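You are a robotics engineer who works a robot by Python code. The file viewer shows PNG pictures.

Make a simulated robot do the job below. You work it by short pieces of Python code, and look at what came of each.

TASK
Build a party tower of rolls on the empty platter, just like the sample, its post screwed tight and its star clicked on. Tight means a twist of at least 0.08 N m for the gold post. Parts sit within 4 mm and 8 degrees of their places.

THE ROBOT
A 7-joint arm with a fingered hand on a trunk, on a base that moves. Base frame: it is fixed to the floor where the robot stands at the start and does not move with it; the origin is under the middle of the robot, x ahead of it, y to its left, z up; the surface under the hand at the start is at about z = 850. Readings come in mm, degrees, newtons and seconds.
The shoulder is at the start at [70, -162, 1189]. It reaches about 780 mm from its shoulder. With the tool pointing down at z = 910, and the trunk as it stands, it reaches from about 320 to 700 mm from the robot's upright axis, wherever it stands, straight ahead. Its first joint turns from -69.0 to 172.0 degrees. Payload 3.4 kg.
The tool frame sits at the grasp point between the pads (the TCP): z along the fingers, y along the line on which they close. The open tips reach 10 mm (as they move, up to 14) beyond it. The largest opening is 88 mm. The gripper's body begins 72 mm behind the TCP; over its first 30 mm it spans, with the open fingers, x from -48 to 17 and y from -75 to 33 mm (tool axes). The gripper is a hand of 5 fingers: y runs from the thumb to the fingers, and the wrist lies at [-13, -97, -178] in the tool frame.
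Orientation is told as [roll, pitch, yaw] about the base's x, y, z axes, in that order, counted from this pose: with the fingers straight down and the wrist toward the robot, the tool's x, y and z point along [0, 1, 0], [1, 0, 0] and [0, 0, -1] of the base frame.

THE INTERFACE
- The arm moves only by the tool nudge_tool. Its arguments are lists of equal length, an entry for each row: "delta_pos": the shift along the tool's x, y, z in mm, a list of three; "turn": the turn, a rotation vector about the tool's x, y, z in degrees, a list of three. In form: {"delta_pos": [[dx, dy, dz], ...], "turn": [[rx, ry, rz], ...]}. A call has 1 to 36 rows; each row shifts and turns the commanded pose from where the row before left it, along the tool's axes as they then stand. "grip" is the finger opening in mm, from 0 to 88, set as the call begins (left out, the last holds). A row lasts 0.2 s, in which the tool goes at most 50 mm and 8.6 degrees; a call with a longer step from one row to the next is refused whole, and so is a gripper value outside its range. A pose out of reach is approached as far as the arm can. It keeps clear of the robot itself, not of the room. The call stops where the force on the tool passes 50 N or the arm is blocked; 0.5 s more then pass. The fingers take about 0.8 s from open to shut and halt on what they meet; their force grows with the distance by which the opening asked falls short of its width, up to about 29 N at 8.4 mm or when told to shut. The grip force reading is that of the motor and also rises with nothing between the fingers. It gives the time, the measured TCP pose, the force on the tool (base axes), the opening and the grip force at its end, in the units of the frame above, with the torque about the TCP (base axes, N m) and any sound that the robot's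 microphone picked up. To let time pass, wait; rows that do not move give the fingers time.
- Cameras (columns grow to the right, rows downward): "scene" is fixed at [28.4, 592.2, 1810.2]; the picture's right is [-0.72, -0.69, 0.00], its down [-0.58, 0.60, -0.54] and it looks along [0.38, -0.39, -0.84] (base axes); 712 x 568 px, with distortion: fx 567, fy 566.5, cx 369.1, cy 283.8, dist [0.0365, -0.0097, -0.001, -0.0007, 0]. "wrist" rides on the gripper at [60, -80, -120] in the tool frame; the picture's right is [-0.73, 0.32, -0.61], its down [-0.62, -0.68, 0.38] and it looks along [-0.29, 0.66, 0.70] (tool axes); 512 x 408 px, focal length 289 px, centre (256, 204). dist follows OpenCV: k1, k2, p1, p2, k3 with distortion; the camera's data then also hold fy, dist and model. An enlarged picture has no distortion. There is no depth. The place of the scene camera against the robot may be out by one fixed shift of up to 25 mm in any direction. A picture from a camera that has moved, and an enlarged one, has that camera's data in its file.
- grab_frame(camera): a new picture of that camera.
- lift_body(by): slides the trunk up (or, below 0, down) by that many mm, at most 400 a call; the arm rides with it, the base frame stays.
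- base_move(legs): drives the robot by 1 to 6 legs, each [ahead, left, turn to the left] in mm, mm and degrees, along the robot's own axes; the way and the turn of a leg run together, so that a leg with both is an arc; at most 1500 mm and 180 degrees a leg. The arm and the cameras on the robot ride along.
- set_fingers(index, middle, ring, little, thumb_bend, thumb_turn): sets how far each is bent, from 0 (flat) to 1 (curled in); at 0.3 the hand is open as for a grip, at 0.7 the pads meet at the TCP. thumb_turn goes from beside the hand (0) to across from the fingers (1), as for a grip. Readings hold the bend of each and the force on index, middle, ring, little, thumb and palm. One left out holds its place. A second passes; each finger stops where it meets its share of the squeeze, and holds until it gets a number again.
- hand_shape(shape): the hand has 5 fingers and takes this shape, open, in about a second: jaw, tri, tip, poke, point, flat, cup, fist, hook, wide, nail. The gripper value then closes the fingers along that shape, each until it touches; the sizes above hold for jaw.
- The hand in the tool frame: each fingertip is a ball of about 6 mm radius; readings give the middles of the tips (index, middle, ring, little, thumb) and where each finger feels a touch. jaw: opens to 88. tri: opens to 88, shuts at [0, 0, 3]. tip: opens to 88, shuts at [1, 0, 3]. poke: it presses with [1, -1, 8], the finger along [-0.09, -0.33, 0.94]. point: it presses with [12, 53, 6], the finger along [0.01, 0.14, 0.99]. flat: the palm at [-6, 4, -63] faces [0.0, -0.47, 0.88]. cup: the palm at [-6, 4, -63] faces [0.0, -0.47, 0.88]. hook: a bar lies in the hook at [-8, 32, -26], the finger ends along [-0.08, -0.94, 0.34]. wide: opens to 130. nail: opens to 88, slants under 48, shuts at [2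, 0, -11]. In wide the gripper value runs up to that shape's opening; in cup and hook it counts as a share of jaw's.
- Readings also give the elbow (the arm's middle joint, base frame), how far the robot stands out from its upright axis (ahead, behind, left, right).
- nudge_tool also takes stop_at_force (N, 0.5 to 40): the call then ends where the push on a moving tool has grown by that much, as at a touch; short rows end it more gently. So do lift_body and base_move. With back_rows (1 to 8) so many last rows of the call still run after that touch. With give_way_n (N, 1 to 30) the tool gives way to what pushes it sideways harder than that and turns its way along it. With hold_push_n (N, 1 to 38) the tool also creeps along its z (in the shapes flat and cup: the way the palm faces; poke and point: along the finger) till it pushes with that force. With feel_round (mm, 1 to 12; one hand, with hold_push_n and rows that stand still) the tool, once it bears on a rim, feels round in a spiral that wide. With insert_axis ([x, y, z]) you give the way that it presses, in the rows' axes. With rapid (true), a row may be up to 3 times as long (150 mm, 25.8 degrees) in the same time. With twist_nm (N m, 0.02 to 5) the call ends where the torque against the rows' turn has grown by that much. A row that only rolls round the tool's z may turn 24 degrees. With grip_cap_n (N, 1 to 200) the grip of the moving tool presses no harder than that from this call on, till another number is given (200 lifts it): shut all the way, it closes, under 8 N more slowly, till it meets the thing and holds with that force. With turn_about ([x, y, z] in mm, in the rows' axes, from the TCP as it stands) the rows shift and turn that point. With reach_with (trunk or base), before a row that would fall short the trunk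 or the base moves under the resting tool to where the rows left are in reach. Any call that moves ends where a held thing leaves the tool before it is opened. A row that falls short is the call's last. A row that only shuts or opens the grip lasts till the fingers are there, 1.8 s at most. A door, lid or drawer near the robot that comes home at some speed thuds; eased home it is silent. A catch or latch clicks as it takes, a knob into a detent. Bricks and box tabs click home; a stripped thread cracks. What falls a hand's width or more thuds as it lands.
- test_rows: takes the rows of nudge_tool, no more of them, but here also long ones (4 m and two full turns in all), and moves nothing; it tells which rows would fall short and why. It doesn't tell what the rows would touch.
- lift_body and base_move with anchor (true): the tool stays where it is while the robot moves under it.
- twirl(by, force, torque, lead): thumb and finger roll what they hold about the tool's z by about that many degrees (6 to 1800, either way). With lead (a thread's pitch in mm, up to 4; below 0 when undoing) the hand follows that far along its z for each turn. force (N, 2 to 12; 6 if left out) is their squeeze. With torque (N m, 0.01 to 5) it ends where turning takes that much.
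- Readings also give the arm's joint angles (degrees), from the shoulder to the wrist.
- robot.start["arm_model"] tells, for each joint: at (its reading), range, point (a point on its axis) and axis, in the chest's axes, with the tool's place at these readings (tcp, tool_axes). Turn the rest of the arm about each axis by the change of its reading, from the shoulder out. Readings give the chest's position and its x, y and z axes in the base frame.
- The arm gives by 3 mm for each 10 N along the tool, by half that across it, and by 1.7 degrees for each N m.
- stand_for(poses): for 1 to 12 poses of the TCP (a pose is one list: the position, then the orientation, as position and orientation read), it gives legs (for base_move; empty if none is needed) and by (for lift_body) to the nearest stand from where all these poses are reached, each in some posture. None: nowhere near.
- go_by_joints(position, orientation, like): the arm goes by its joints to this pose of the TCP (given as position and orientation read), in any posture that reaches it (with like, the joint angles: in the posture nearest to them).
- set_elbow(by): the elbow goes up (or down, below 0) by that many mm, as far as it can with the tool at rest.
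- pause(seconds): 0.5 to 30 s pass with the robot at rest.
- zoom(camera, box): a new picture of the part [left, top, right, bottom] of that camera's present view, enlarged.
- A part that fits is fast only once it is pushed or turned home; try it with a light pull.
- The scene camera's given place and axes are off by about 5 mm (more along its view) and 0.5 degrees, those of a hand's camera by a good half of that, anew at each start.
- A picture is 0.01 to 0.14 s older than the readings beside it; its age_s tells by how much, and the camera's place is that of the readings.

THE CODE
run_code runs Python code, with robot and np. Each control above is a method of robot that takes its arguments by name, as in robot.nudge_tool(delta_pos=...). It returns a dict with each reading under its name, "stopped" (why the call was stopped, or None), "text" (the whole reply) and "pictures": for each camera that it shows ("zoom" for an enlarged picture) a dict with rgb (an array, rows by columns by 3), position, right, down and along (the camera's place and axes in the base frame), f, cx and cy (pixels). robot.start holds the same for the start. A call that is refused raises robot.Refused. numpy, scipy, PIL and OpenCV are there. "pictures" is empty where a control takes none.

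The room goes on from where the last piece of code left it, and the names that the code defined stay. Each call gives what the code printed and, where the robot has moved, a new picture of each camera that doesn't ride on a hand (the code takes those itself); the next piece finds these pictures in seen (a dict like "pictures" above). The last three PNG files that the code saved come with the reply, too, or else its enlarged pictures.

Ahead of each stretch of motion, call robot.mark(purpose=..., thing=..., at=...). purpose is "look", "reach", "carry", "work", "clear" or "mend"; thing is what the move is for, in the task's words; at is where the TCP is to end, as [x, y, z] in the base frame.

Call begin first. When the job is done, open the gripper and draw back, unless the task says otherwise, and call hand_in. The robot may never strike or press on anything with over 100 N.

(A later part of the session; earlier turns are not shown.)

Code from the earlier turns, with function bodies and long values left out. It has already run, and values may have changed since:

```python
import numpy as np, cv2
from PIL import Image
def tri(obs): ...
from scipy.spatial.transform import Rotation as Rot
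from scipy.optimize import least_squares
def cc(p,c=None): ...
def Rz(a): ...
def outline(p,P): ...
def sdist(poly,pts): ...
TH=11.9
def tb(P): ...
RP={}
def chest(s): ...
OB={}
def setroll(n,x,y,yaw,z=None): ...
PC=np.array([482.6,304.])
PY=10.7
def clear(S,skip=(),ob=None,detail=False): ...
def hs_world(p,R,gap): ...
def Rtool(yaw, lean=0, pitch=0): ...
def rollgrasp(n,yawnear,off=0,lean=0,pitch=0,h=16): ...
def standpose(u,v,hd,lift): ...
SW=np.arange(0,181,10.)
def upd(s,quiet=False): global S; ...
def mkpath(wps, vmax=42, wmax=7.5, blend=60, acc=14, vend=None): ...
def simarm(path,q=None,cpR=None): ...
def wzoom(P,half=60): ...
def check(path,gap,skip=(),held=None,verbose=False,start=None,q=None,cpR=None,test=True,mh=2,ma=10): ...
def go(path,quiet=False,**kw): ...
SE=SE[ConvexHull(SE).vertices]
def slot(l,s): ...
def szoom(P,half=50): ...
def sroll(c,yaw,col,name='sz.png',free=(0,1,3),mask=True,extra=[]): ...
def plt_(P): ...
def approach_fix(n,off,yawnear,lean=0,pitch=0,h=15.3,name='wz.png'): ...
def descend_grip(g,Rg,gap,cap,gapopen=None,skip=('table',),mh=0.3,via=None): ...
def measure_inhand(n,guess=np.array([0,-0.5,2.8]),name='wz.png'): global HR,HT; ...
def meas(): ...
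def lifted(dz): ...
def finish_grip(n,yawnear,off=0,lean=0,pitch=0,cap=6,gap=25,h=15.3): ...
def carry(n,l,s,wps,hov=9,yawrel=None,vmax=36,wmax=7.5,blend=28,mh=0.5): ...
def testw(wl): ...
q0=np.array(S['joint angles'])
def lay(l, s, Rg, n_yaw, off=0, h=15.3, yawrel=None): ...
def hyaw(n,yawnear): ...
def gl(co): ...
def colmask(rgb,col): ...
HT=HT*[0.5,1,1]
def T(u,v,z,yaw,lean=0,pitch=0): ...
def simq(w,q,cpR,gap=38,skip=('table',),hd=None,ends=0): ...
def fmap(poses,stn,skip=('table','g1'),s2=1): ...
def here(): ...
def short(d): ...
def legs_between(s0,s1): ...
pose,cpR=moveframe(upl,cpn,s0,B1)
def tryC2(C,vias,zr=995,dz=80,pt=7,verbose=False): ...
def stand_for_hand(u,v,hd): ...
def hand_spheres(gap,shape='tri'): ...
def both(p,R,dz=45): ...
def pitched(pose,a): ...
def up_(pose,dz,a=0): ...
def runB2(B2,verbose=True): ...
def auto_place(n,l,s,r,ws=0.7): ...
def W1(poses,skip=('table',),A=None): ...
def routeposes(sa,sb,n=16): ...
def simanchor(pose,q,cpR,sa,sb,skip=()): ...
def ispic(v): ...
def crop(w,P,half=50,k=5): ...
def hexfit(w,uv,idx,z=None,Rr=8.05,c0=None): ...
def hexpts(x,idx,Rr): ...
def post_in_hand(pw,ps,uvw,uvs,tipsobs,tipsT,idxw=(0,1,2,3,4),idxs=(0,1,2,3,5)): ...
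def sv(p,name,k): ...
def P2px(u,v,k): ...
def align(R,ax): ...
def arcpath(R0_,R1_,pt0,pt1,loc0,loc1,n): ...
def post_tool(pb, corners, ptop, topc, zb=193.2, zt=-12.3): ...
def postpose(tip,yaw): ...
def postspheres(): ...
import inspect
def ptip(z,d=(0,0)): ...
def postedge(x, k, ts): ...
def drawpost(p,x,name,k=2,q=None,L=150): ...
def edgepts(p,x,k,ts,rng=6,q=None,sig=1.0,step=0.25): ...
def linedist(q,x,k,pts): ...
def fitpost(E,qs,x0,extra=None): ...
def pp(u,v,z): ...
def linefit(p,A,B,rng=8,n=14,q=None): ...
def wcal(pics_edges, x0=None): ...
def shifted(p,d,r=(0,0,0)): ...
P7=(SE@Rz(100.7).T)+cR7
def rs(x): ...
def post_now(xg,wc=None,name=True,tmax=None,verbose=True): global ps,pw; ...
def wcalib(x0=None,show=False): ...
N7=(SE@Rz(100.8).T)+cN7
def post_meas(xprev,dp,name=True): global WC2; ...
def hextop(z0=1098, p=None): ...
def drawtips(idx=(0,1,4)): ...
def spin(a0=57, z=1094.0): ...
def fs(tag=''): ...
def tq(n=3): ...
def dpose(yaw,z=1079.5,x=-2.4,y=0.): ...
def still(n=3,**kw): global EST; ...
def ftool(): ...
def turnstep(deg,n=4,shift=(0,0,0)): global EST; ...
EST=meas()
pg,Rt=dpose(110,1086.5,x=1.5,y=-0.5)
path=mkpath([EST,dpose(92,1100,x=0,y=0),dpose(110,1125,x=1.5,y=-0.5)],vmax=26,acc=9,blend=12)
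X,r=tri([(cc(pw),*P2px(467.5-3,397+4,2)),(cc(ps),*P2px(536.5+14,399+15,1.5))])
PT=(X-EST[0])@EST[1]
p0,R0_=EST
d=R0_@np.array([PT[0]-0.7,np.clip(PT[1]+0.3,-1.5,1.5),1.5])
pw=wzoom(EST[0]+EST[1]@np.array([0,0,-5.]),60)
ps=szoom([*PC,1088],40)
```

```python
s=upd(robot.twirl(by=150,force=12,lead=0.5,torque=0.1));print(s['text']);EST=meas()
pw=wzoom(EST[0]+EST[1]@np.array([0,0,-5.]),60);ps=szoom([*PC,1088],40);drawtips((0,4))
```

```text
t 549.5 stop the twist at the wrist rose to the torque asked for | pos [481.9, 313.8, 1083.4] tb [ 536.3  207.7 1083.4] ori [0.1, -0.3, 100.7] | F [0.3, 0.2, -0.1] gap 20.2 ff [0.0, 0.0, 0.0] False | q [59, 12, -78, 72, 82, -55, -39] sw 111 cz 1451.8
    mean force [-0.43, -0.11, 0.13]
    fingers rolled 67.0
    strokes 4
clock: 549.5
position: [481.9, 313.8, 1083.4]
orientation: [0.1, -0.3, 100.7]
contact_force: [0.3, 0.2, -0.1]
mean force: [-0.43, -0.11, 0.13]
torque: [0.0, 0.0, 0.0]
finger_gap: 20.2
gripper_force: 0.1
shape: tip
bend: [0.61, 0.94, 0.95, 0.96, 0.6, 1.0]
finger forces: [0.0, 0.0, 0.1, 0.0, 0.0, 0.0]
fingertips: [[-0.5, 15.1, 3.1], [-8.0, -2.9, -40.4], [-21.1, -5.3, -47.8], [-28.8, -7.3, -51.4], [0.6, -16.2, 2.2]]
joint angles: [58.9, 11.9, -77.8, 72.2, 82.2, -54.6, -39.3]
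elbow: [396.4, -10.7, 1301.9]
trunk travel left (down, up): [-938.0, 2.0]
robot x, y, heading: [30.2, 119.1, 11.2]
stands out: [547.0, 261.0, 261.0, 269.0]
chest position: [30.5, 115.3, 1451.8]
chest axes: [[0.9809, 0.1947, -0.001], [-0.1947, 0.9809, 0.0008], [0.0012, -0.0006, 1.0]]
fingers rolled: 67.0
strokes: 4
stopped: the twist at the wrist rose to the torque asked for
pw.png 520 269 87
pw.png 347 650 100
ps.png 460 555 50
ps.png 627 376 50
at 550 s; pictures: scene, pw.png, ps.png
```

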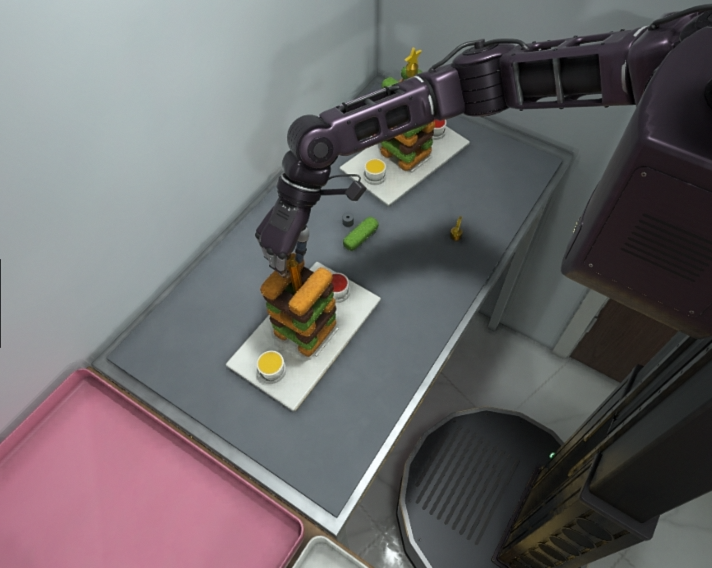

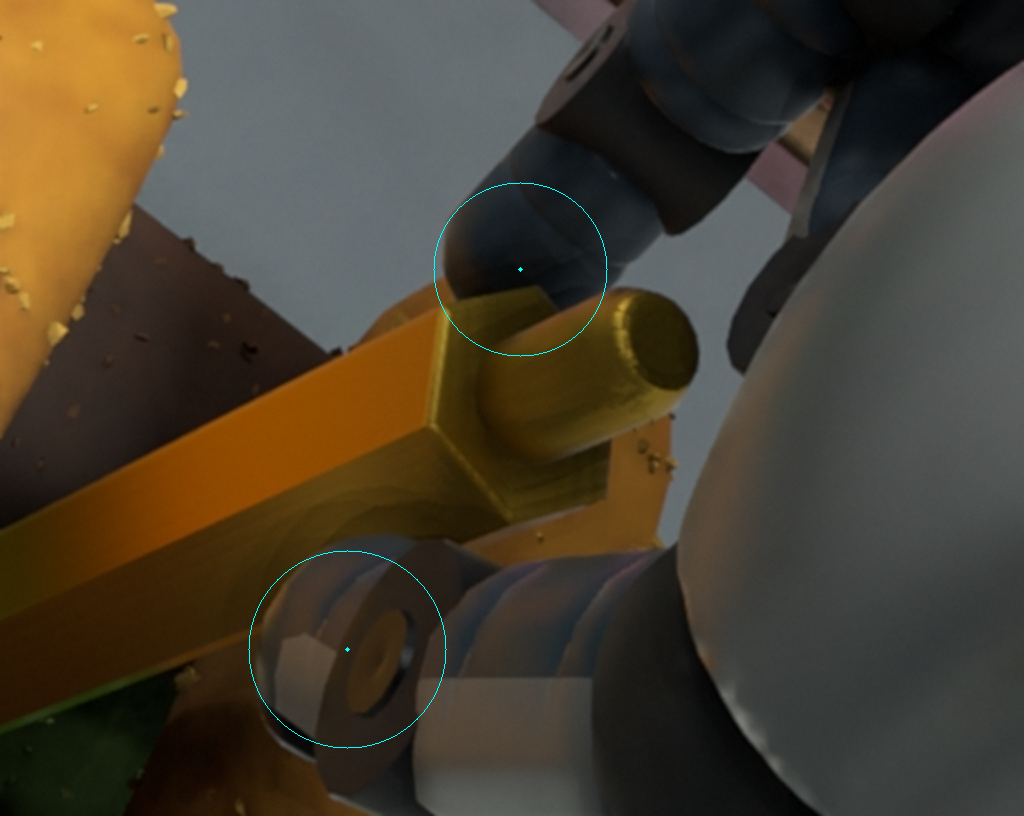

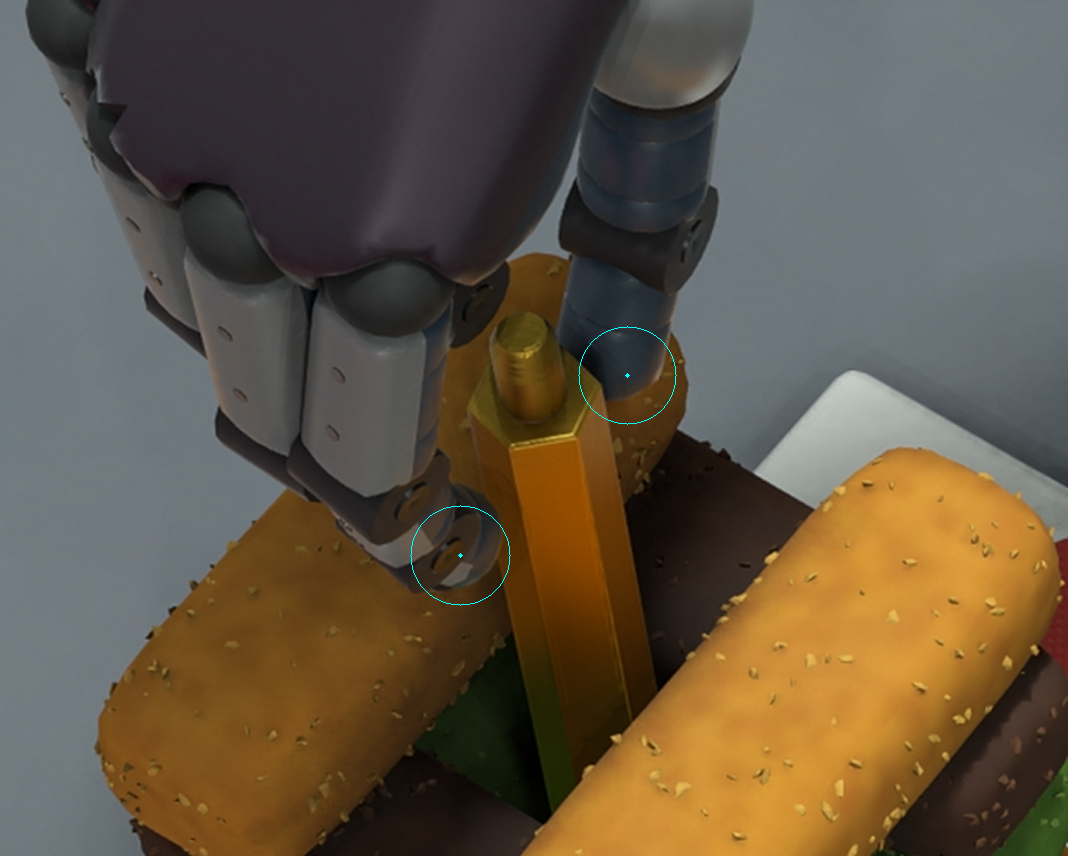

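```python
PCp=np.array([482.7,312.0])
OB['hex']=('cyl',PCp,8,880,1094.5);OB['pin']=('cyl',PCp,4,1090,1108.5)
for n,s_,yn in (('g4',-1,-8),('g2',1,5)):
    for off,lean in [(-22,0),(-24,0),(-26,0),(-24,-10),(-22,-15),(-20,-20),(-24,10),(20,0),(22,15),(22,25),(25,25),(18,35),(20,35),(22,35)]:
        g,Rg=rollgrasp(n,yn,off,lean,0,15.3);pp_,Rp=lay(7,s_,Rg,hyaw(n,yn),off)
        print(n,off,lean,'pick',clear(hs_world(g,Rg,40),('table',n)),'place g29',clear(hs_world(pp_,Rp,29),('table',)),'g36',clear(hs_world(pp_,Rp,36),('table',)),'up',min(clear(hs_world(pp_+[0,0,z],Rp,36),('table',)) for z in range(0,60,5)))
```

```text
g4 -22 0 pick (-2.2, 'stand', 10) place g29 (-0.5, 'hex', 11) g36 (0.0, 'hex', 10) up (0.0, 'hex', 10)
g4 -24 0 pick (-1.8, 'stand', 10) place g29 (1.3, 'hex', 11) g36 (2.0, 'hex', 10) up (2.0, 'hex', 10)
g4 -26 0 pick (-1.1, 'stand', 10) place g29 (3.1, 'hex', 11) g36 (3.9, 'hex', 11) up (3.9, 'hex', 11)
g4 -24 -10 pick (-0.5, 'stand', 10) place g29 (3.6, 'T6+1', 14) g36 (3.2, 'hex', 9) up (3.2, 'hex', 9)
g4 -22 -15 pick (-0.4, 'stand', 10) place g29 (2.6, 'hex', 9) g36 (1.1, 'hex', 9) up (1.1, 'hex', 9)
g4 -20 -20 pick (-0.4, 'stand', 10) place g29 (0.8, 'hex', 9) g36 (-0.8, 'hex', 9) up (-0.8, 'hex', 9)
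g4 -24 10 pick (-3.1, 'stand', 10) place g29 (-4.2, 'pin', 13) g36 (-3.9, 'pin', 13) up (-3.9, 'pin', 13)
g4 20 0 pick (9.4, 'stand', 15) place g29 (-3.8, 'hex', 21) g36 (-3.8, 'hex', 21) up (-3.8, 'hex', 21)
g4 22 15 pick (13.7, 'stand', 15) place g29 (-3.9, 'pin', 21) g36 (-3.9, 'pin', 21) up (-3.9, 'pin', 21)
g4 22 25 pick (14.7, 'stand', 14) place g29 (1.5, 'hex', 14) g36 (-0.0, 'hex', 14) up (-0.0, 'hex', 14)
g4 25 25 pick (17.1, 'stand', 14) place g29 (3.1, 'T6-1', 9) g36 (2.8, 'hex', 14) up (2.8, 'hex', 14)
g4 18 35 pick (11.7, 'stand', 14) place g29 (-1.7, 'hex', 14) g36 (-3.7, 'hex', 14) up (-3.7, 'hex', 14)
g4 20 35 pick (13.2, 'stand', 14) place g29 (-0.1, 'hex', 14) g36 (-1.9, 'hex', 14) up (-1.9, 'hex', 14)
g4 22 35 pick (14.7, 'stand', 14) place g29 (1.5, 'hex', 14) g36 (-0.0, 'hex', 14) up (-0.0, 'hex', 14)
g2 -22 0 pick (-6.3, 'farwall', 17) place g29 (4.8, 'hex', 27) g36 (4.5, 'hex', 27) up (4.5, 'hex', 27)
g2 -24 0 pick (-6.5, 'farwall', 17) place g29 (6.8, 'T6+1', 25) g36 (6.5, 'hex', 27) up (6.5, 'hex', 27)
g2 -26 0 pick (-6.7, 'farwall', 17) place g29 (6.8, 'T6+1', 25) g36 (6.8, 'T6+1', 25) up (6.8, 'T6+1', 25)
g2 -24 -10 pick (-7.0, 'farwall', 17) place g29 (6.8, 'T6+1', 25) g36 (6.8, 'T6+1', 25) up (6.8, 'T6+1', 25)
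g2 -22 -15 pick (-7.0, 'farwall', 17) place g29 (6.9, 'T6+1', 25) g36 (6.9, 'T6+1', 25) up (6.9, 'T6+1', 25)
g2 -20 -20 pick (-7.0, 'farwall', 17) place g29 (6.7, 'T6+1', 14) g36 (5.8, 'hex', 25) up (5.8, 'hex', 25)
g2 -24 10 pick (-15.0, 'sample', 0) place g29 (0.3, 'pin', 28) g36 (0.4, 'pin', 28) up (0.4, 'pin', 28)
g2 20 0 pick (-19.0, 'sample', 0) place g29 (2.1, 'hex', 27) g36 (1.8, 'hex', 27) up (1.8, 'hex', 27)
g2 22 15 pick (-12.3, 'sample', 0) place g29 (6.9, 'T6-1', 25) g36 (6.9, 'T6-1', 25) up (6.9, 'T6-1', 25)
g2 22 25 pick (-1.1, 'farwall', 17) place g29 (7.0, 'T6-1', 25) g36 (6.9, 'hex', 25) up (6.9, 'hex', 25)
g2 25 25 pick (-0.8, 'farwall', 17) place g29 (7.0, 'T6-1', 25) g36 (7.0, 'T6-1', 25) up (7.0, 'T6-1', 25)
g2 18 35 pick (-0.9, 'farwall', 17) place g29 (4.0, 'hex', 25) g36 (2.7, 'hex', 25) up (2.7, 'hex', 25)
g2 20 35 pick (-0.7, 'farwall', 17) place g29 (5.8, 'hex', 25) g36 (4.6, 'hex', 25) up (4.6, 'hex', 25)
g2 22 35 pick (-0.6, 'farwall', 17) place g29 (6.4, 'T6-1', 9) g36 (6.6, 'hex', 25) up (6.6, 'hex', 25)
at 550 s; pictures: none, as the robot has not moved
```

```python
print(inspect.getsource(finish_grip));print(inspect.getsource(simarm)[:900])
for n in ('g4','g2'):
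    x,e,p_,ct=sroll(OB[n][1],OB[n][2],'g',name=f'{n}.png');print(n,x,e,RP[n])
g,Rg=rollgrasp('g4',-8,26,25,0,15.3);pp_,Rp=lay(7,-1,Rg,hyaw('g4',-8),26);print(tb(g),tb(pp_),here())
q0=np.array(S['joint angles']);cpR=chest(S)
for mid in ([T(545,150,1135,70,8),T(570,40,1070,30,18)],[T(545,120,1135,65,8),T(570,10,1020,20,20)]):
    w=[EST,lifted(42)]+mid+[(g+[0,0,45],Rg),(g,Rg)]
    q1,r=simq(w,q0,cpR,gap=30);print(r)
    w2=[(g,Rg),(g+[0,0,50],Rg),T(560,30,1050,35,25),T(525,110,1115,78,25),(pp_+[0,-6,42],Rp),(pp_+[0,0,9],Rp),(pp_,Rp)]
    q2,r=simq(w2,q1,cpR,gap=29,skip=('table','g4'));print('   ',r)
```

```text
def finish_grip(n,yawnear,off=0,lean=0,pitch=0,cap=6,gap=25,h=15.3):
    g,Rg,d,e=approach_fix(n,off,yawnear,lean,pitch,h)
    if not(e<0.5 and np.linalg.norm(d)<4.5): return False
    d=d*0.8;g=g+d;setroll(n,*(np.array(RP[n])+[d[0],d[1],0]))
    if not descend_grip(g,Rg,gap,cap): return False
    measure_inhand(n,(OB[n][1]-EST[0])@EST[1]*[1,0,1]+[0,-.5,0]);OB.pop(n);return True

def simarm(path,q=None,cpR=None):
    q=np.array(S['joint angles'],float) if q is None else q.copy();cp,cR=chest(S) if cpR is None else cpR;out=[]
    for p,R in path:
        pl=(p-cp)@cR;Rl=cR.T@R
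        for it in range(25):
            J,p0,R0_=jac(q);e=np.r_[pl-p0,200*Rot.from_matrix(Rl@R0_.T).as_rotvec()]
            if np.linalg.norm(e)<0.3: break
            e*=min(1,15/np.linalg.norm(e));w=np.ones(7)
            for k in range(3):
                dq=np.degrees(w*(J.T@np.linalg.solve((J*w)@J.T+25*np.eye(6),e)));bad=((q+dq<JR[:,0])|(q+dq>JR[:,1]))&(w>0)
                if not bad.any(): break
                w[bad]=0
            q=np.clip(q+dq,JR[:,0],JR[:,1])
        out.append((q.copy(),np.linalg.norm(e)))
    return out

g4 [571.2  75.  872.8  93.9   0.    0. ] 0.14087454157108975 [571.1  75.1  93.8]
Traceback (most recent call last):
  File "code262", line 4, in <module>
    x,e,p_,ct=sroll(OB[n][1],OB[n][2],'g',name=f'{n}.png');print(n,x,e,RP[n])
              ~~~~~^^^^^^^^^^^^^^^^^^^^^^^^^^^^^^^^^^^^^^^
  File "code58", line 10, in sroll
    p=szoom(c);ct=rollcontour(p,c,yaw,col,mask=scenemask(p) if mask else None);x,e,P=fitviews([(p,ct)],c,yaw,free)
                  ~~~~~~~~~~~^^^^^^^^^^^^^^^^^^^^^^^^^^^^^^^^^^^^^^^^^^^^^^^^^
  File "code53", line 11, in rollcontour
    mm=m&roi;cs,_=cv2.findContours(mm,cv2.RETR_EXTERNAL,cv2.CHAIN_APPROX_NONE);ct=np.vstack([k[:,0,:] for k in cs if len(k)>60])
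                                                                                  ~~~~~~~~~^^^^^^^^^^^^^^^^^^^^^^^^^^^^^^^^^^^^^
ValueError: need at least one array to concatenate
at 550 s; pictures: g4.png
```

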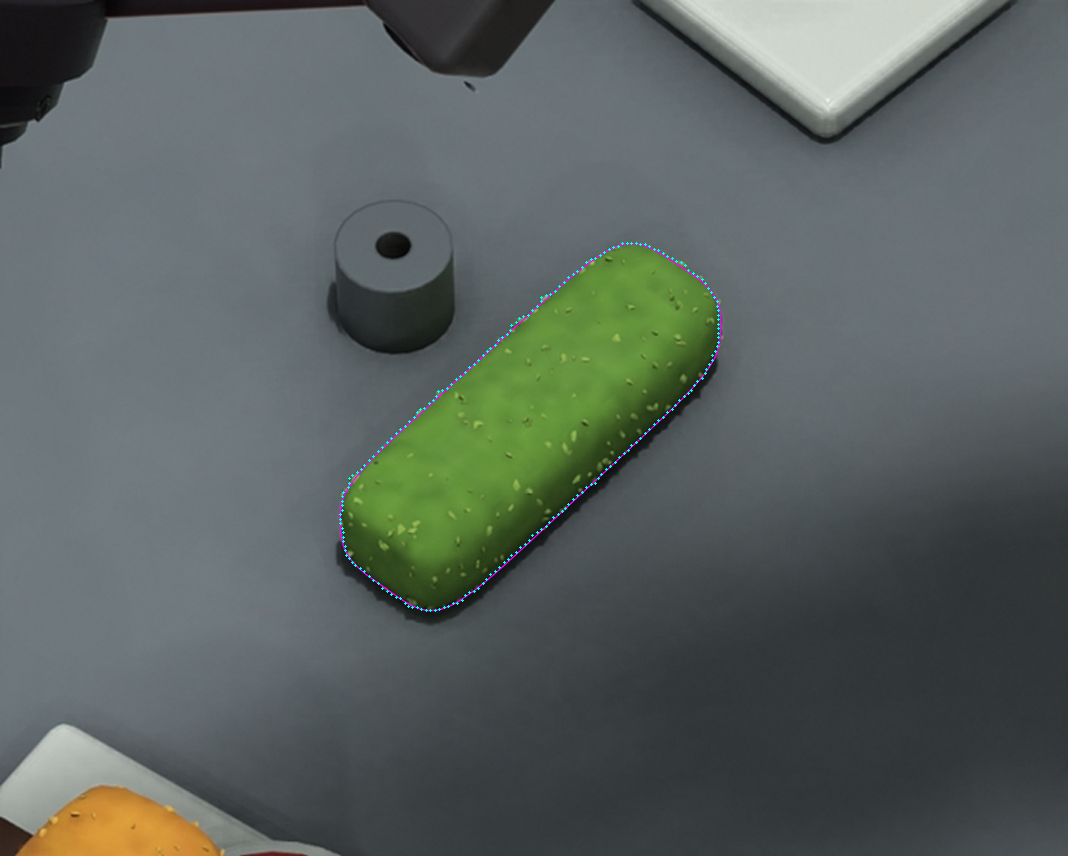

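```python
g,Rg=rollgrasp('g4',-8,26,25,0,15.3);pp_,Rp=lay(7,-1,Rg,hyaw('g4',-8),26);print(tb(g),tb(pp_),here())
q0=np.array(S['joint angles']);cpR=chest(S)
for mid in ([T(545,150,1135,70,8),T(570,40,1070,30,18)],[T(545,120,1135,65,8),T(570,10,1020,20,20)],[T(555,90,1140,50,12)]):
    w=[EST,lifted(42)]+mid+[(g+[0,0,45],Rg),(g,Rg)]
    q1,r=simq(w,q0,cpR,gap=30);print(r)
    w2=[(g,Rg),(g+[0,0,50],Rg),T(560,30,1050,35,25),T(525,110,1115,78,25),(pp_+[0,-6,42],Rp),(pp_+[0,0,9],Rp),(pp_,Rp)]
    q2,r=simq(w2,q1,cpR,gap=29,skip=('table','g4'));print('   ',r)
    testw(w[1:]+w2[1:])
fmap([(g,Rg),(pp_,Rp)],(*here(),cpR[0][2]-standpose(*here(),0)[0][2]),skip=('table','g4'));print(SW)
```

```text
[578.  -18.5 875.6] [ 510.3  177.4 1063.5] (np.float64(54.1098898308123), np.float64(110.31305372664359), -0.7000000000000011)
{'n': 18, 'err': np.float64(0.3), 'M': [10.0, 27.0], 'arm': (87.0, 'T6-1'), 'hand': (-0.8, 'g4'), 'body': 137, 'q': [38, 2, -73, 33, -7, -54, 69], 'sw': 120}
    {'n': 18, 'err': np.float64(0.2), 'M': [10.0, 28.0], 'arm': (92.5, 'T6-1'), 'hand': (3.1, 'T6-1'), 'body': 143, 'q': [59, 25, -95, 99, 37, -38, -7], 'sw': 99}
every row is in reach
{'n': 18, 'err': np.float64(0.2), 'M': [11.0, 27.0], 'arm': (87.0, 'T6-1'), 'hand': (-0.8, 'g4'), 'body': 137, 'q': [37, 2, -72, 33, -8, -54, 69], 'sw': 121}
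    {'n': 18, 'err': np.float64(0.2), 'M': [10.0, 28.0], 'arm': (92.4, 'T6-1'), 'hand': (3.1, 'T6-1'), 'body': 142, 'q': [58, 25, -93, 99, 38, -39, -8], 'sw': 100}
every row is in reach
{'n': 18, 'err': np.float64(0.2), 'M': [10.0, 27.0], 'arm': (87.1, 'T6-1'), 'hand': (-0.8, 'g4'), 'body': 137, 'q': [38, 3, -75, 33, -6, -54, 70], 'sw': 118}
    {'n': 18, 'err': np.float64(0.2), 'M': [10.0, 29.0], 'arm': (92.6, 'T6-1'), 'hand': (3.1, 'T6-1'), 'body': 143, 'q': [60, 25, -97, 99, 37, -37, -4], 'sw': 97}
every row is in reach
   [578. -19. 876.] J4 34   J   J   J   J   J  99  99  99  99  99  99  99  99  99  99  99  99  99  99
   [ 510.  177. 1063.] J4 100   J   J   J   J   J  99  99  99  99  99  99  99  99  99  99  99  99  99  99
[  0.  10.  20.  30.  40.  50.  60.  70.  80.  90. 100. 110. 120. 130.
 140. 150. 160. 170. 180.]
at 550 s; pictures: scene
```

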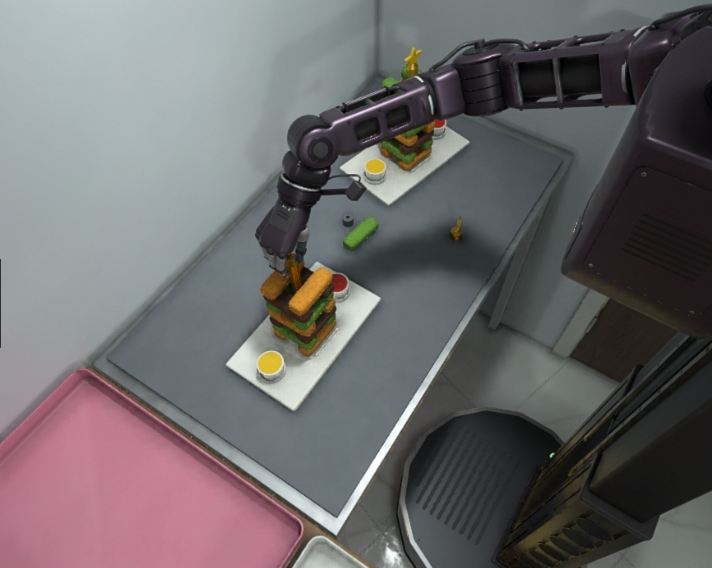

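```python
w=[EST,lifted(48),T(555,90,1140,50,12),(g+[0,0,150],Rtool(TH+4,22)),(g+[0,0,42],Rg)]
path=mkpath(w,vmax=38,acc=9,blend=30)
if check(path,40,skip=('table',),mh=0.5):
    robot.mark(purpose='reach',thing='green roll',at=g.round(1).tolist())
    go(path,grip=44,grip_cap_n=200)
    if not S['stopped'] and np.linalg.norm(EST[0]-path[-1][0])<5:
        print(clear(hs_world(*EST,88),('table',)))
        upd(robot.hand_shape(shape='tri'),True)
        g_,Rg_,d,e=approach_fix('g4',26,-8,25,0);print(d)
```

```text
20 rows; hand (9.9, 'hex', 25, 0) arm (107.7, 'T6-1', 0, 19) held  ikerr 0.2 margins [ 4. 35.] q end [ 39.  12. -76.  55.  -2. -67.  67.] sw 117
t 553.9 stop  | pos [570.6, 100.5, 918.8] tb [579.1 -19.3 918.8] ori [-25.3, -0.2, 3.9] | F [-0.2, 0.4, 0.2] gap 44.2 ff [0.0, 0.0, 0.0] False | q [38, 11, -74, 55, -3, -68, 66] sw 118 cz 1451.4
   err [ 1.4 -1.3  0.7] [-0.19, -0.21, 0.06]
(31.2, 'T5-1', 8)
wrist sees g4 off by (tool) [ 2.5 -2.6 -1.2] yaw -0.3 e 0.22 197
[-2.8  2.5  0. ]
at 555 s; pictures: scene, wz.png
```

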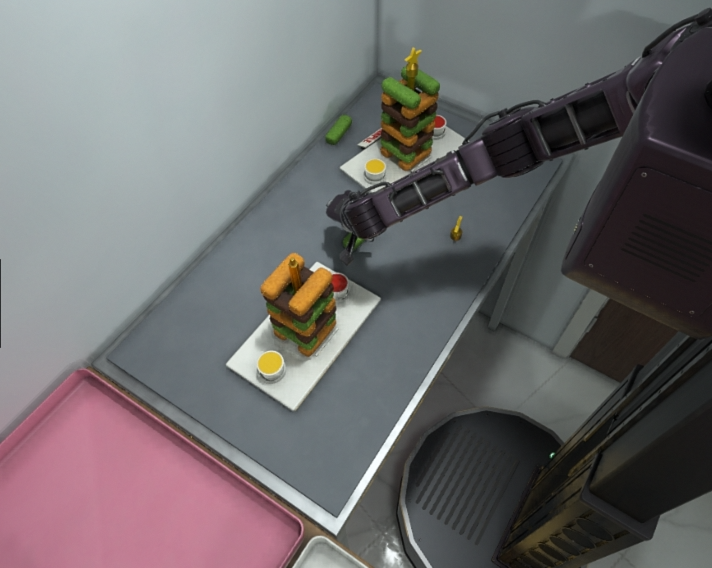

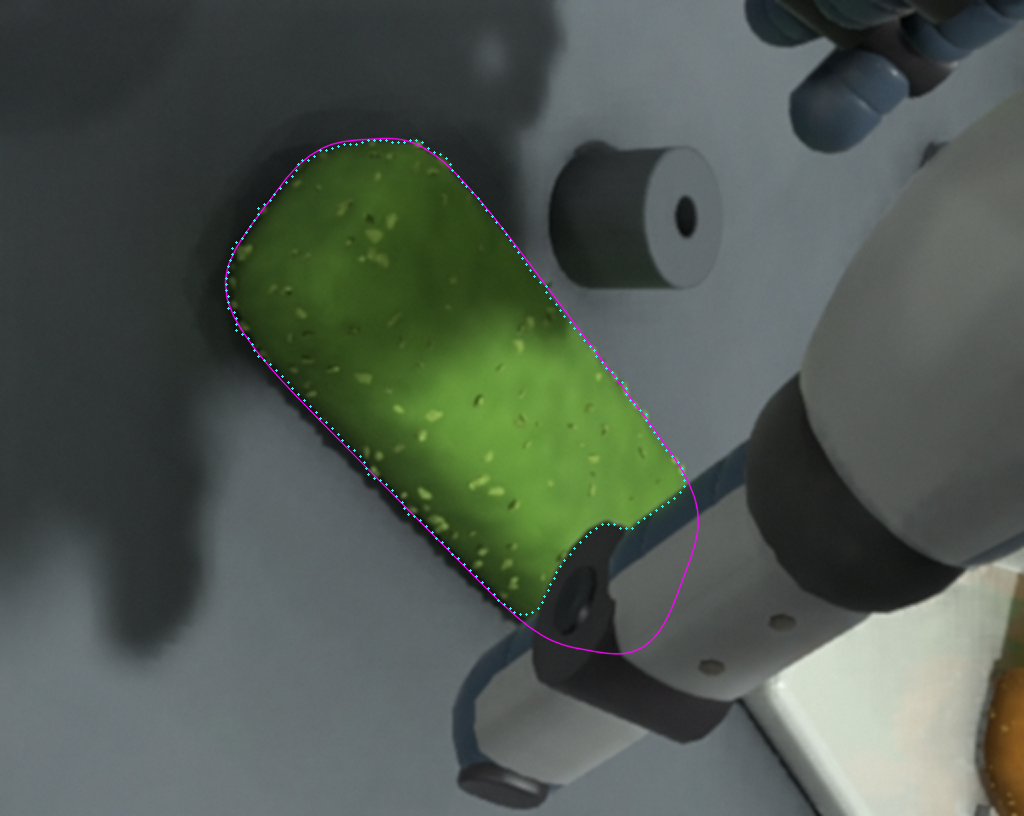

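```python
d=np.array([-2.3,1.5,0]);g=g_+d;setroll('g4',*(np.array(RP['g4'])+[d[0],d[1],0]))
ok=descend_grip(g,Rg_,24,9,gapopen=41);print(ok,S['fingertips'])
if ok:
    measure_inhand('g4',(OB['g4'][1]-EST[0])@EST[1]*[1,0,1]+[0,-.5,0]);OBg4=OB.pop('g4')
    print('along roll',(EST[1]@HT)@(Rz(RP['g4'][2])@[1,0,0]))
```

```text
5 rows; hand (4.4, 'g4', 25, 3) arm (86.5, 'T6-1', 0, 4) held  ikerr 0.2 margins [15. 26.] q end [ 38.   3. -76.  34.  -6. -55.  70.] sw 118
t 557.7 stop  | pos [567.6, 102.6, 876.2] tb [576.6 -16.6 876.2] ori [-24.7, 0.1, 3.9] | F [-0.3, -0.1, 0.3] gap 27.8 ff [4.5, 3.4, 7.9] False | q [38, 2, -75, 34, -6, -55, 70] sw 119 cz 1452.3
    mean force [0.04, 0.19, -0.05]
    touch [[6.7, 15.0, 3.2], [-6.8, 15.0, 3.0], None, None, [-0.1, -15.7, 2.2]]
True [[6.9, 19.3, 3.0], [-6.6, 19.3, 3.2], [-21.3, -5.9, -49.2], [-30.7, -7.6, -55.3], [-0.1, -20.2, 2.5]]
in hand [-21.5  -0.4  12.6] yaw 1.8 e 0.24 54
along roll -24.86519884625697
at 558 s; pictures: scene, wz.png
```

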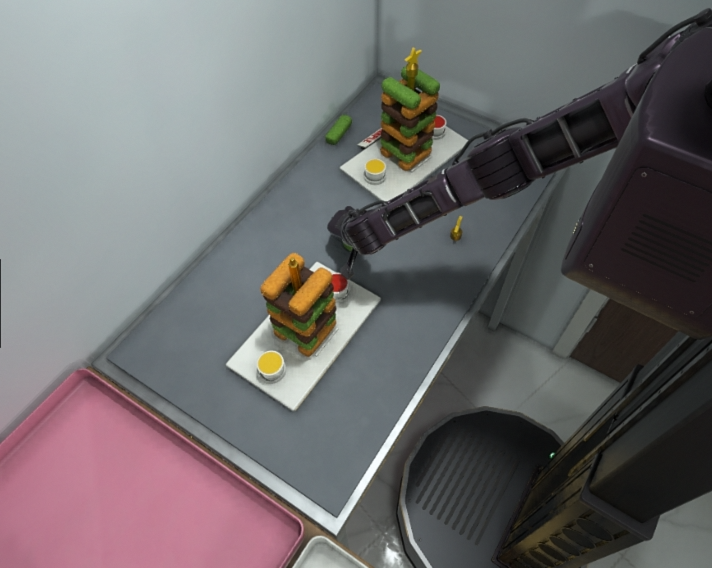

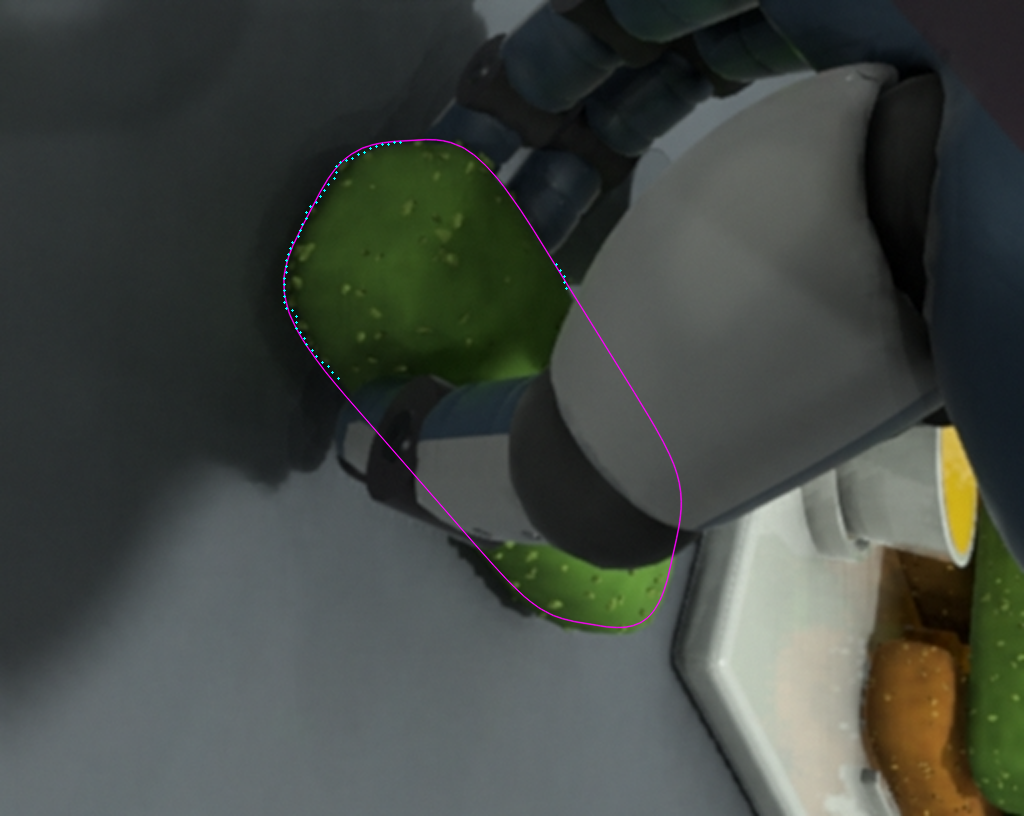

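```python
r=carry('g4',7,-1,lambda pp,Rp:[lifted(50),T(560,20,1040,35,25),T(520,105,1105,80,25),(pp+Rz(PY)@[-1,-8,34],Rp)],hov=13,mh=0.5)
```

```text
21 rows; hand (3.0, 'hex', 14, 19) arm (89.7, 'T6-1', 0, 0) held [(1.3, 'T6+1', 0, 20), (5.7, 'hex', 8, 19)] ikerr 0.3 margins [11. 27.] q end [ 60.  24. -97.  99.  35. -38.  -1.] sw 97
t 562.2 stop  | pos [464.4, 281.6, 1074.7] tb [ 512.5  179.8 1074.7] ori [-25.0, 0.4, 98.6] | F [0.0, 0.7, -1.2] gap 26.8 ff [4.6, 3.3, 8.0] False | q [63, 24, -98, 100, 35, -40, 1] sw 95 cz 1452.7
    touch [[6.7, 15.1, 2.8], [-8.6, 15.5, 3.8], None, None, [1.2, -16.4, 1.3]]
   err [ 0.6  1.2 -0.9] [-0.26, -0.14, -0.07]
vs slot: kin [0.5, 0.6, -0.0] wrist [1.0, -2.0, -6.4] 0.29 73 tilt -3.4 scene [1.8, -1.3, 3.0] 0.41 134 height 12.5
at 562 s; pictures: scene, wz.png, sz.png
```

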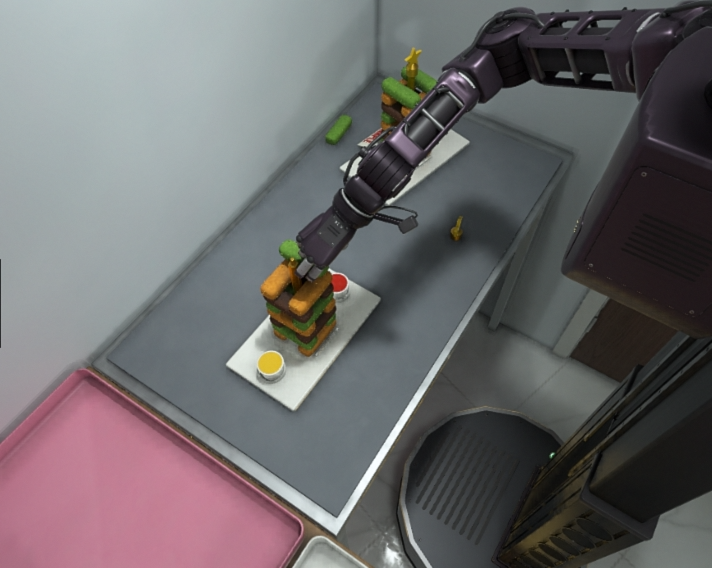

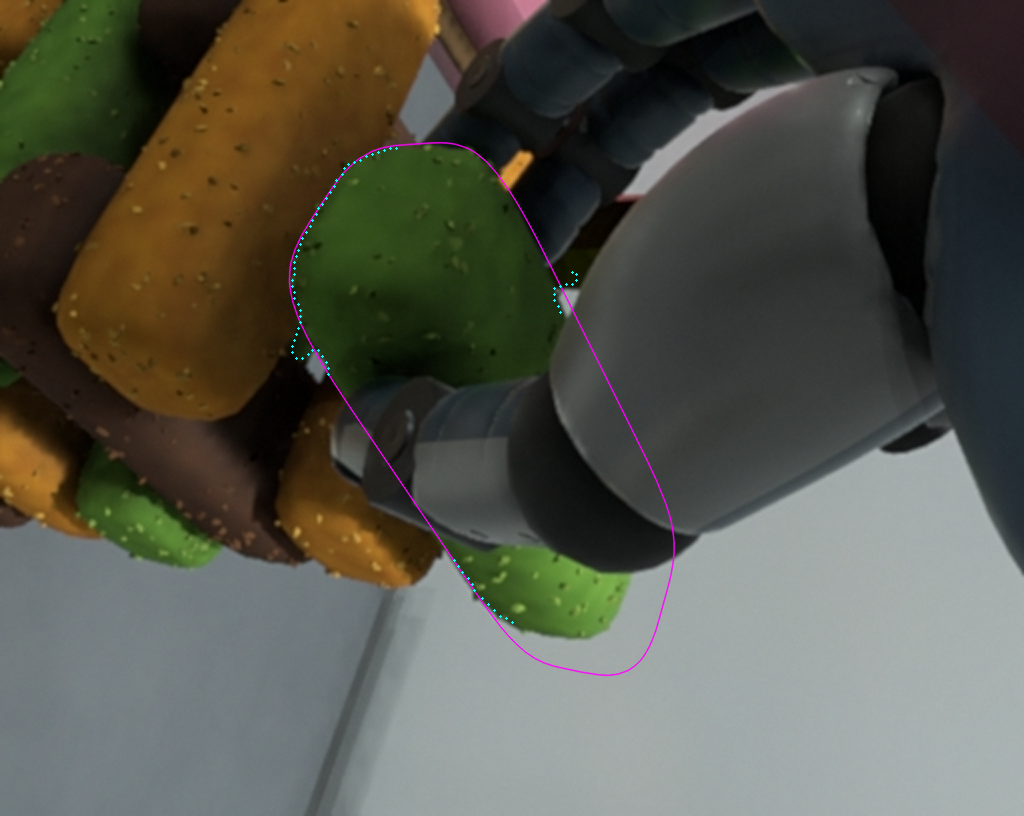

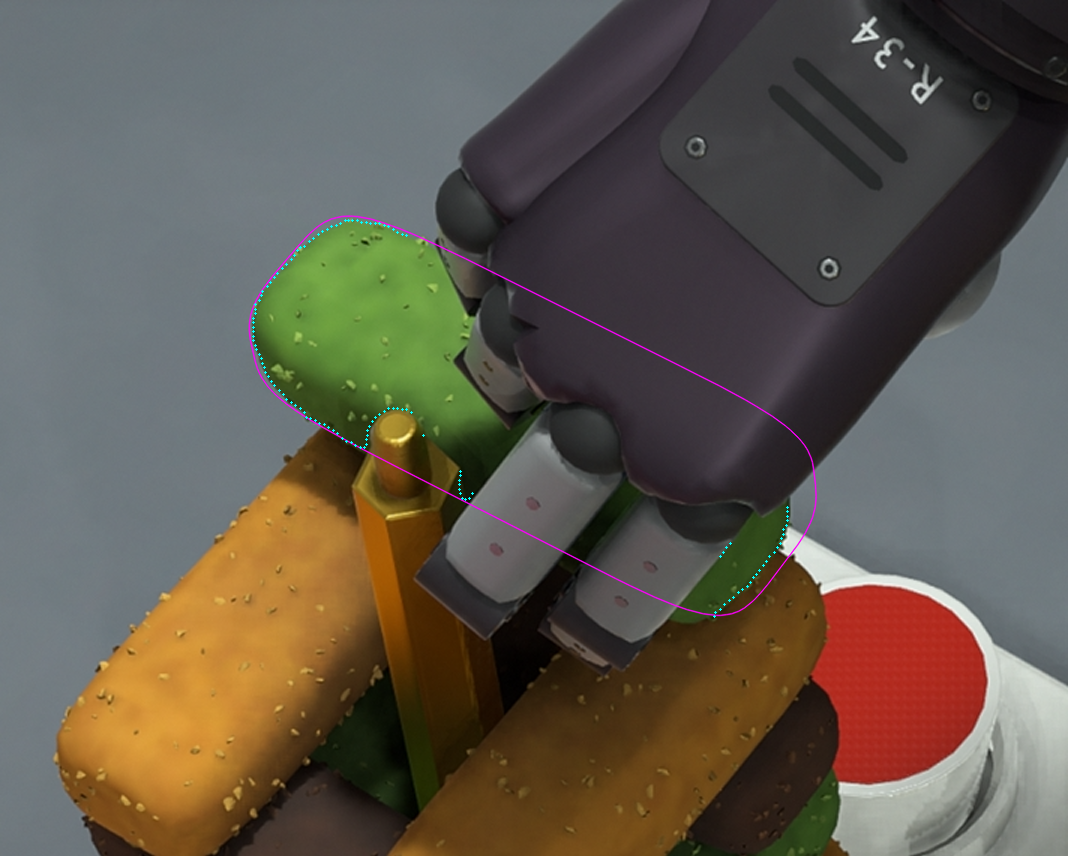

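```python
def contour_in(p,col,polys,k):
    m=colmask(p['rgb'],col);cs,_=cv2.findContours(m,cv2.RETR_EXTERNAL,cv2.CHAIN_APPROX_NONE);ct=np.vstack([c[:,0,:] for c in cs if len(c)>40])
    roi=np.zeros(m.shape,np.uint8)
    for pl_ in polys: cv2.fillPoly(roi,[np.round((np.array(pl_)+.5)/k-.5).astype(np.int32)],1)
    return ct[roi[ct[:,1],ct[:,0]]>0][::2].astype(float)
def rollmodel(x): return (SE@(Rz(x[3])@Rot.from_euler('xy',x[4:6],degrees=True).as_matrix()).T)+x[:3]
def rollfit2(ps,cts,pw,ctw,x0,refs=(),wprior=(2.0,-0.3,2.5),show=True):
    def rs(y):
        x=y[:6];P=rollmodel(x);qs=cc(ps);qw=shifted(pw,y[6:9]);r=[]
        r.append(sdist(outline(qs,P),cts)*((x[:3]-qs['position'])@qs['along'])/qs['f']+0.2)
        r.append(sdist(outline(qw,P),ctw)*((x[:3]-qw['position'])@qw['along'])/qw['f']+0.2)
        for Pm,ct in refs: r.append(0.7*(sdist(outline(qw,Pm),ct)*((Pm.mean(0)-qw['position'])@qw['along'])/qw['f']+0.2))
        return np.r_[np.concatenate(r),(y[6:9]-wprior)*0.35,x[4]*0.3]
    s=least_squares(rs,np.r_[x0,wprior],loss='cauchy',f_scale=1.0);s=least_squares(rs,s.x,loss='cauchy',f_scale=0.35);y=s.x
    if show:
        for p,q,ct,k,nm,ex in ((ps,cc(ps),cts,1.5,'sz.png',[]),(pw,shifted(pw,y[6:9]),ctw,2,'wz.png',refs)):
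            im=cv2.resize(p['rgb'],None,fx=k,fy=k,interpolation=cv2.INTER_CUBIC).copy()
            for P,c in [(rollmodel(y[:6]),ct)]+list(ex):
                cv2.polylines(im,[(outline(q,P)*k+(k-1)/2).astype(np.int32)],True,(255,0,255),1)
                for u,v in c*k+(k-1)/2: cv2.circle(im,(int(u),int(v)),1,(0,255,255),-1)
            Image.fromarray(im).save(nm)
    return y,np.median(np.abs(s.fun))
cg=EST[0]+EST[1]@HT;ps=szoom(cg);pw=wzoom(cg,125)
cts=contour_in(ps,'g',[[(230,200),(425,200),(425,260),(350,300),(350,445),(230,445)],[(775,512),(810,512),(810,560),(720,635),(685,635),(685,615),(720,600)]],1.5)
ctw=contour_in(pw,'g',[[(280,130),(430,130),(400,200),(330,340),(280,330)],[(455,560),(520,600),(610,585),(650,585),(650,660),(455,660)]],2)
c1=contour_in(pw,'o',[[(40,230),(110,190),(120,300),(230,380),(262,380),(240,430),(40,430)],[(140,150),(235,2),(260,2),(165,160)]],2)
c2=contour_in(pw,'o',[[(330,560),(425,560),(425,600),(330,600)]],2)
y,e=rollfit2(ps,cts,pw,ctw,np.r_[cg,PY,0,4],refs=[(N7,c1),(P7,c2)]);c_,yw=slot(7,-1)
print(y.round(1),e,'vs slot',plt_(y)-plt_(c_),y[2]-c_[2],y[3]-yw)
```

```text
[ 491.5  284.1 1072.6    8.    -1.3    5.3    2.     0.     2.7] 0.1548051708272503 vs slot [ 3.2 -0.1] 11.83946640112572 -2.440926055585793
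at 562 s; pictures: sz.png, wz.png
```

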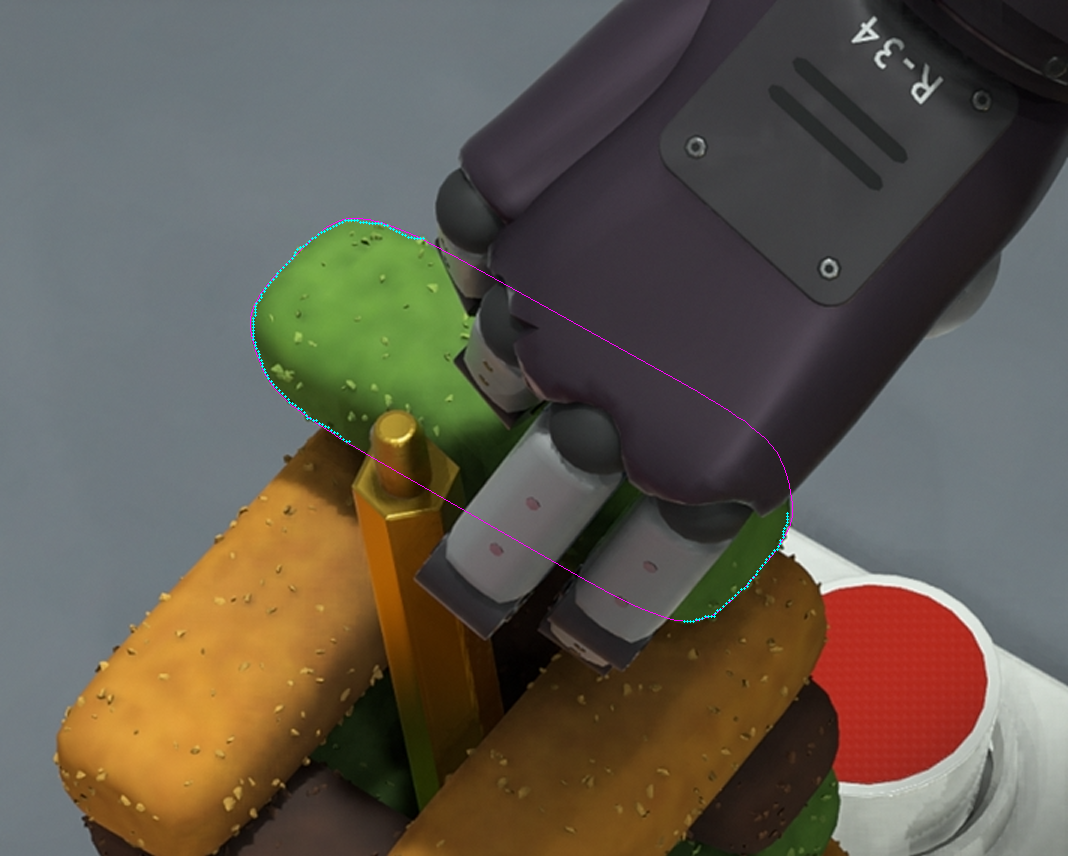

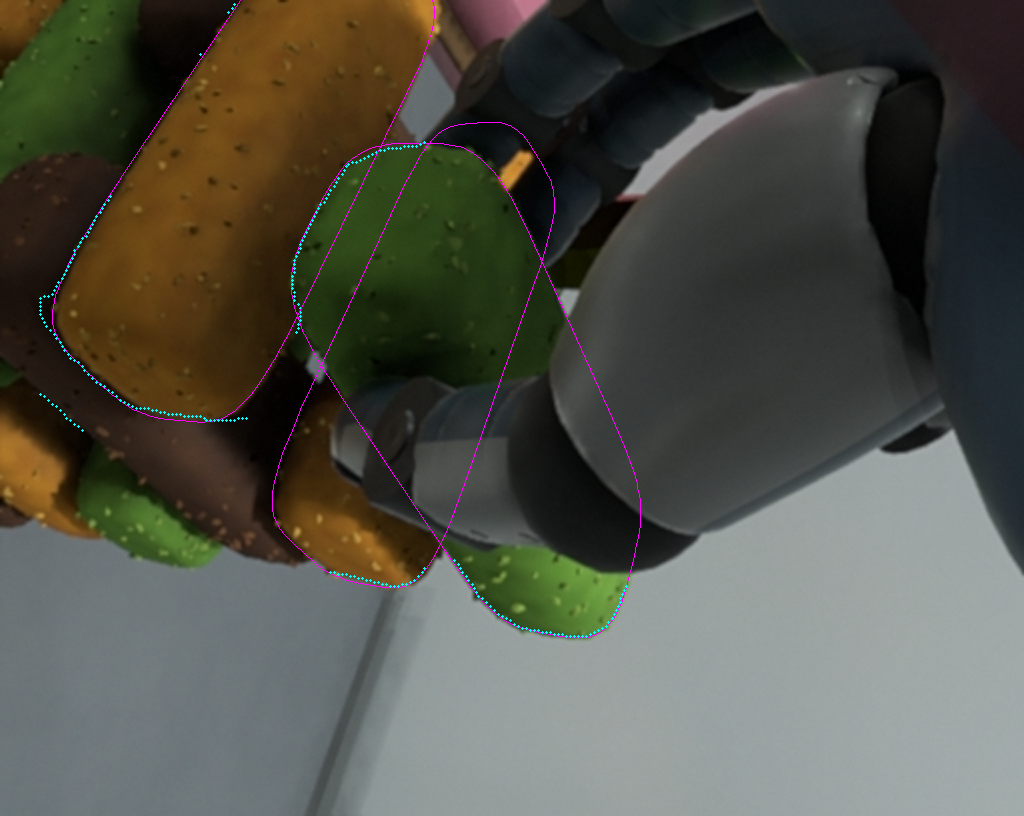

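```python
def set_down2(l,s,y,level=0.85,extra=1.5,force=2.2,cor=(0,0)):
    c,yw=slot(l,s);Rr=Rz(y[3])@Rot.from_euler('xy',y[4:6],degrees=True).as_matrix()
    yw=yw+180*round((y[3]-yw)/180);Rt=Rz(yw)@Rot.from_euler('xy',[y[4]*0.5,y[5]*(1-level)],degrees=True).as_matrix();D=Rt@Rr.T
    tg=c+Rz(PY)@[*cor,0]-[0,0,extra];R=D@EST[1];tgt=tg-D@(y[:3]-EST[0])
    path=mkpath([EST,(tgt+[0,0,6.5],R),(tgt,R)],vmax=4,wmax=1.6,acc=4,blend=2,vend=2);print(len(path),[clear(hs_world(p+[1,0,2.5],R_,29),('table',)) for p,R_ in path[::2]])
    p0=tgt.copy();go(path,quiet=True,stop_at_force=force);h=EST[0][2]-p0[2]-extra;print('stopped' if S['stopped'] else 'NO stop','height',round(h,1),S['contact_force'],S['finger forces']);return h
h=set_down2(7,-1,y)
cg=c_.copy();ps=szoom(cg);pw=wzoom(EST[0]+EST[1]@HT,125);sv(ps,'sz.png',1.5);sv(pw,'wz.png',2)
```

```text
6 [(2.4, 'hex', 14), (4.8, 'hex', 14), (3.9, 'T6-1', 9)]
stopped height 0.2 [0.7, -0.7, 0.5] [4.6, 3.8, 0.0, 0.1, 8.3, 0.0]
at 564 s; pictures: scene, sz.png, wz.png
```

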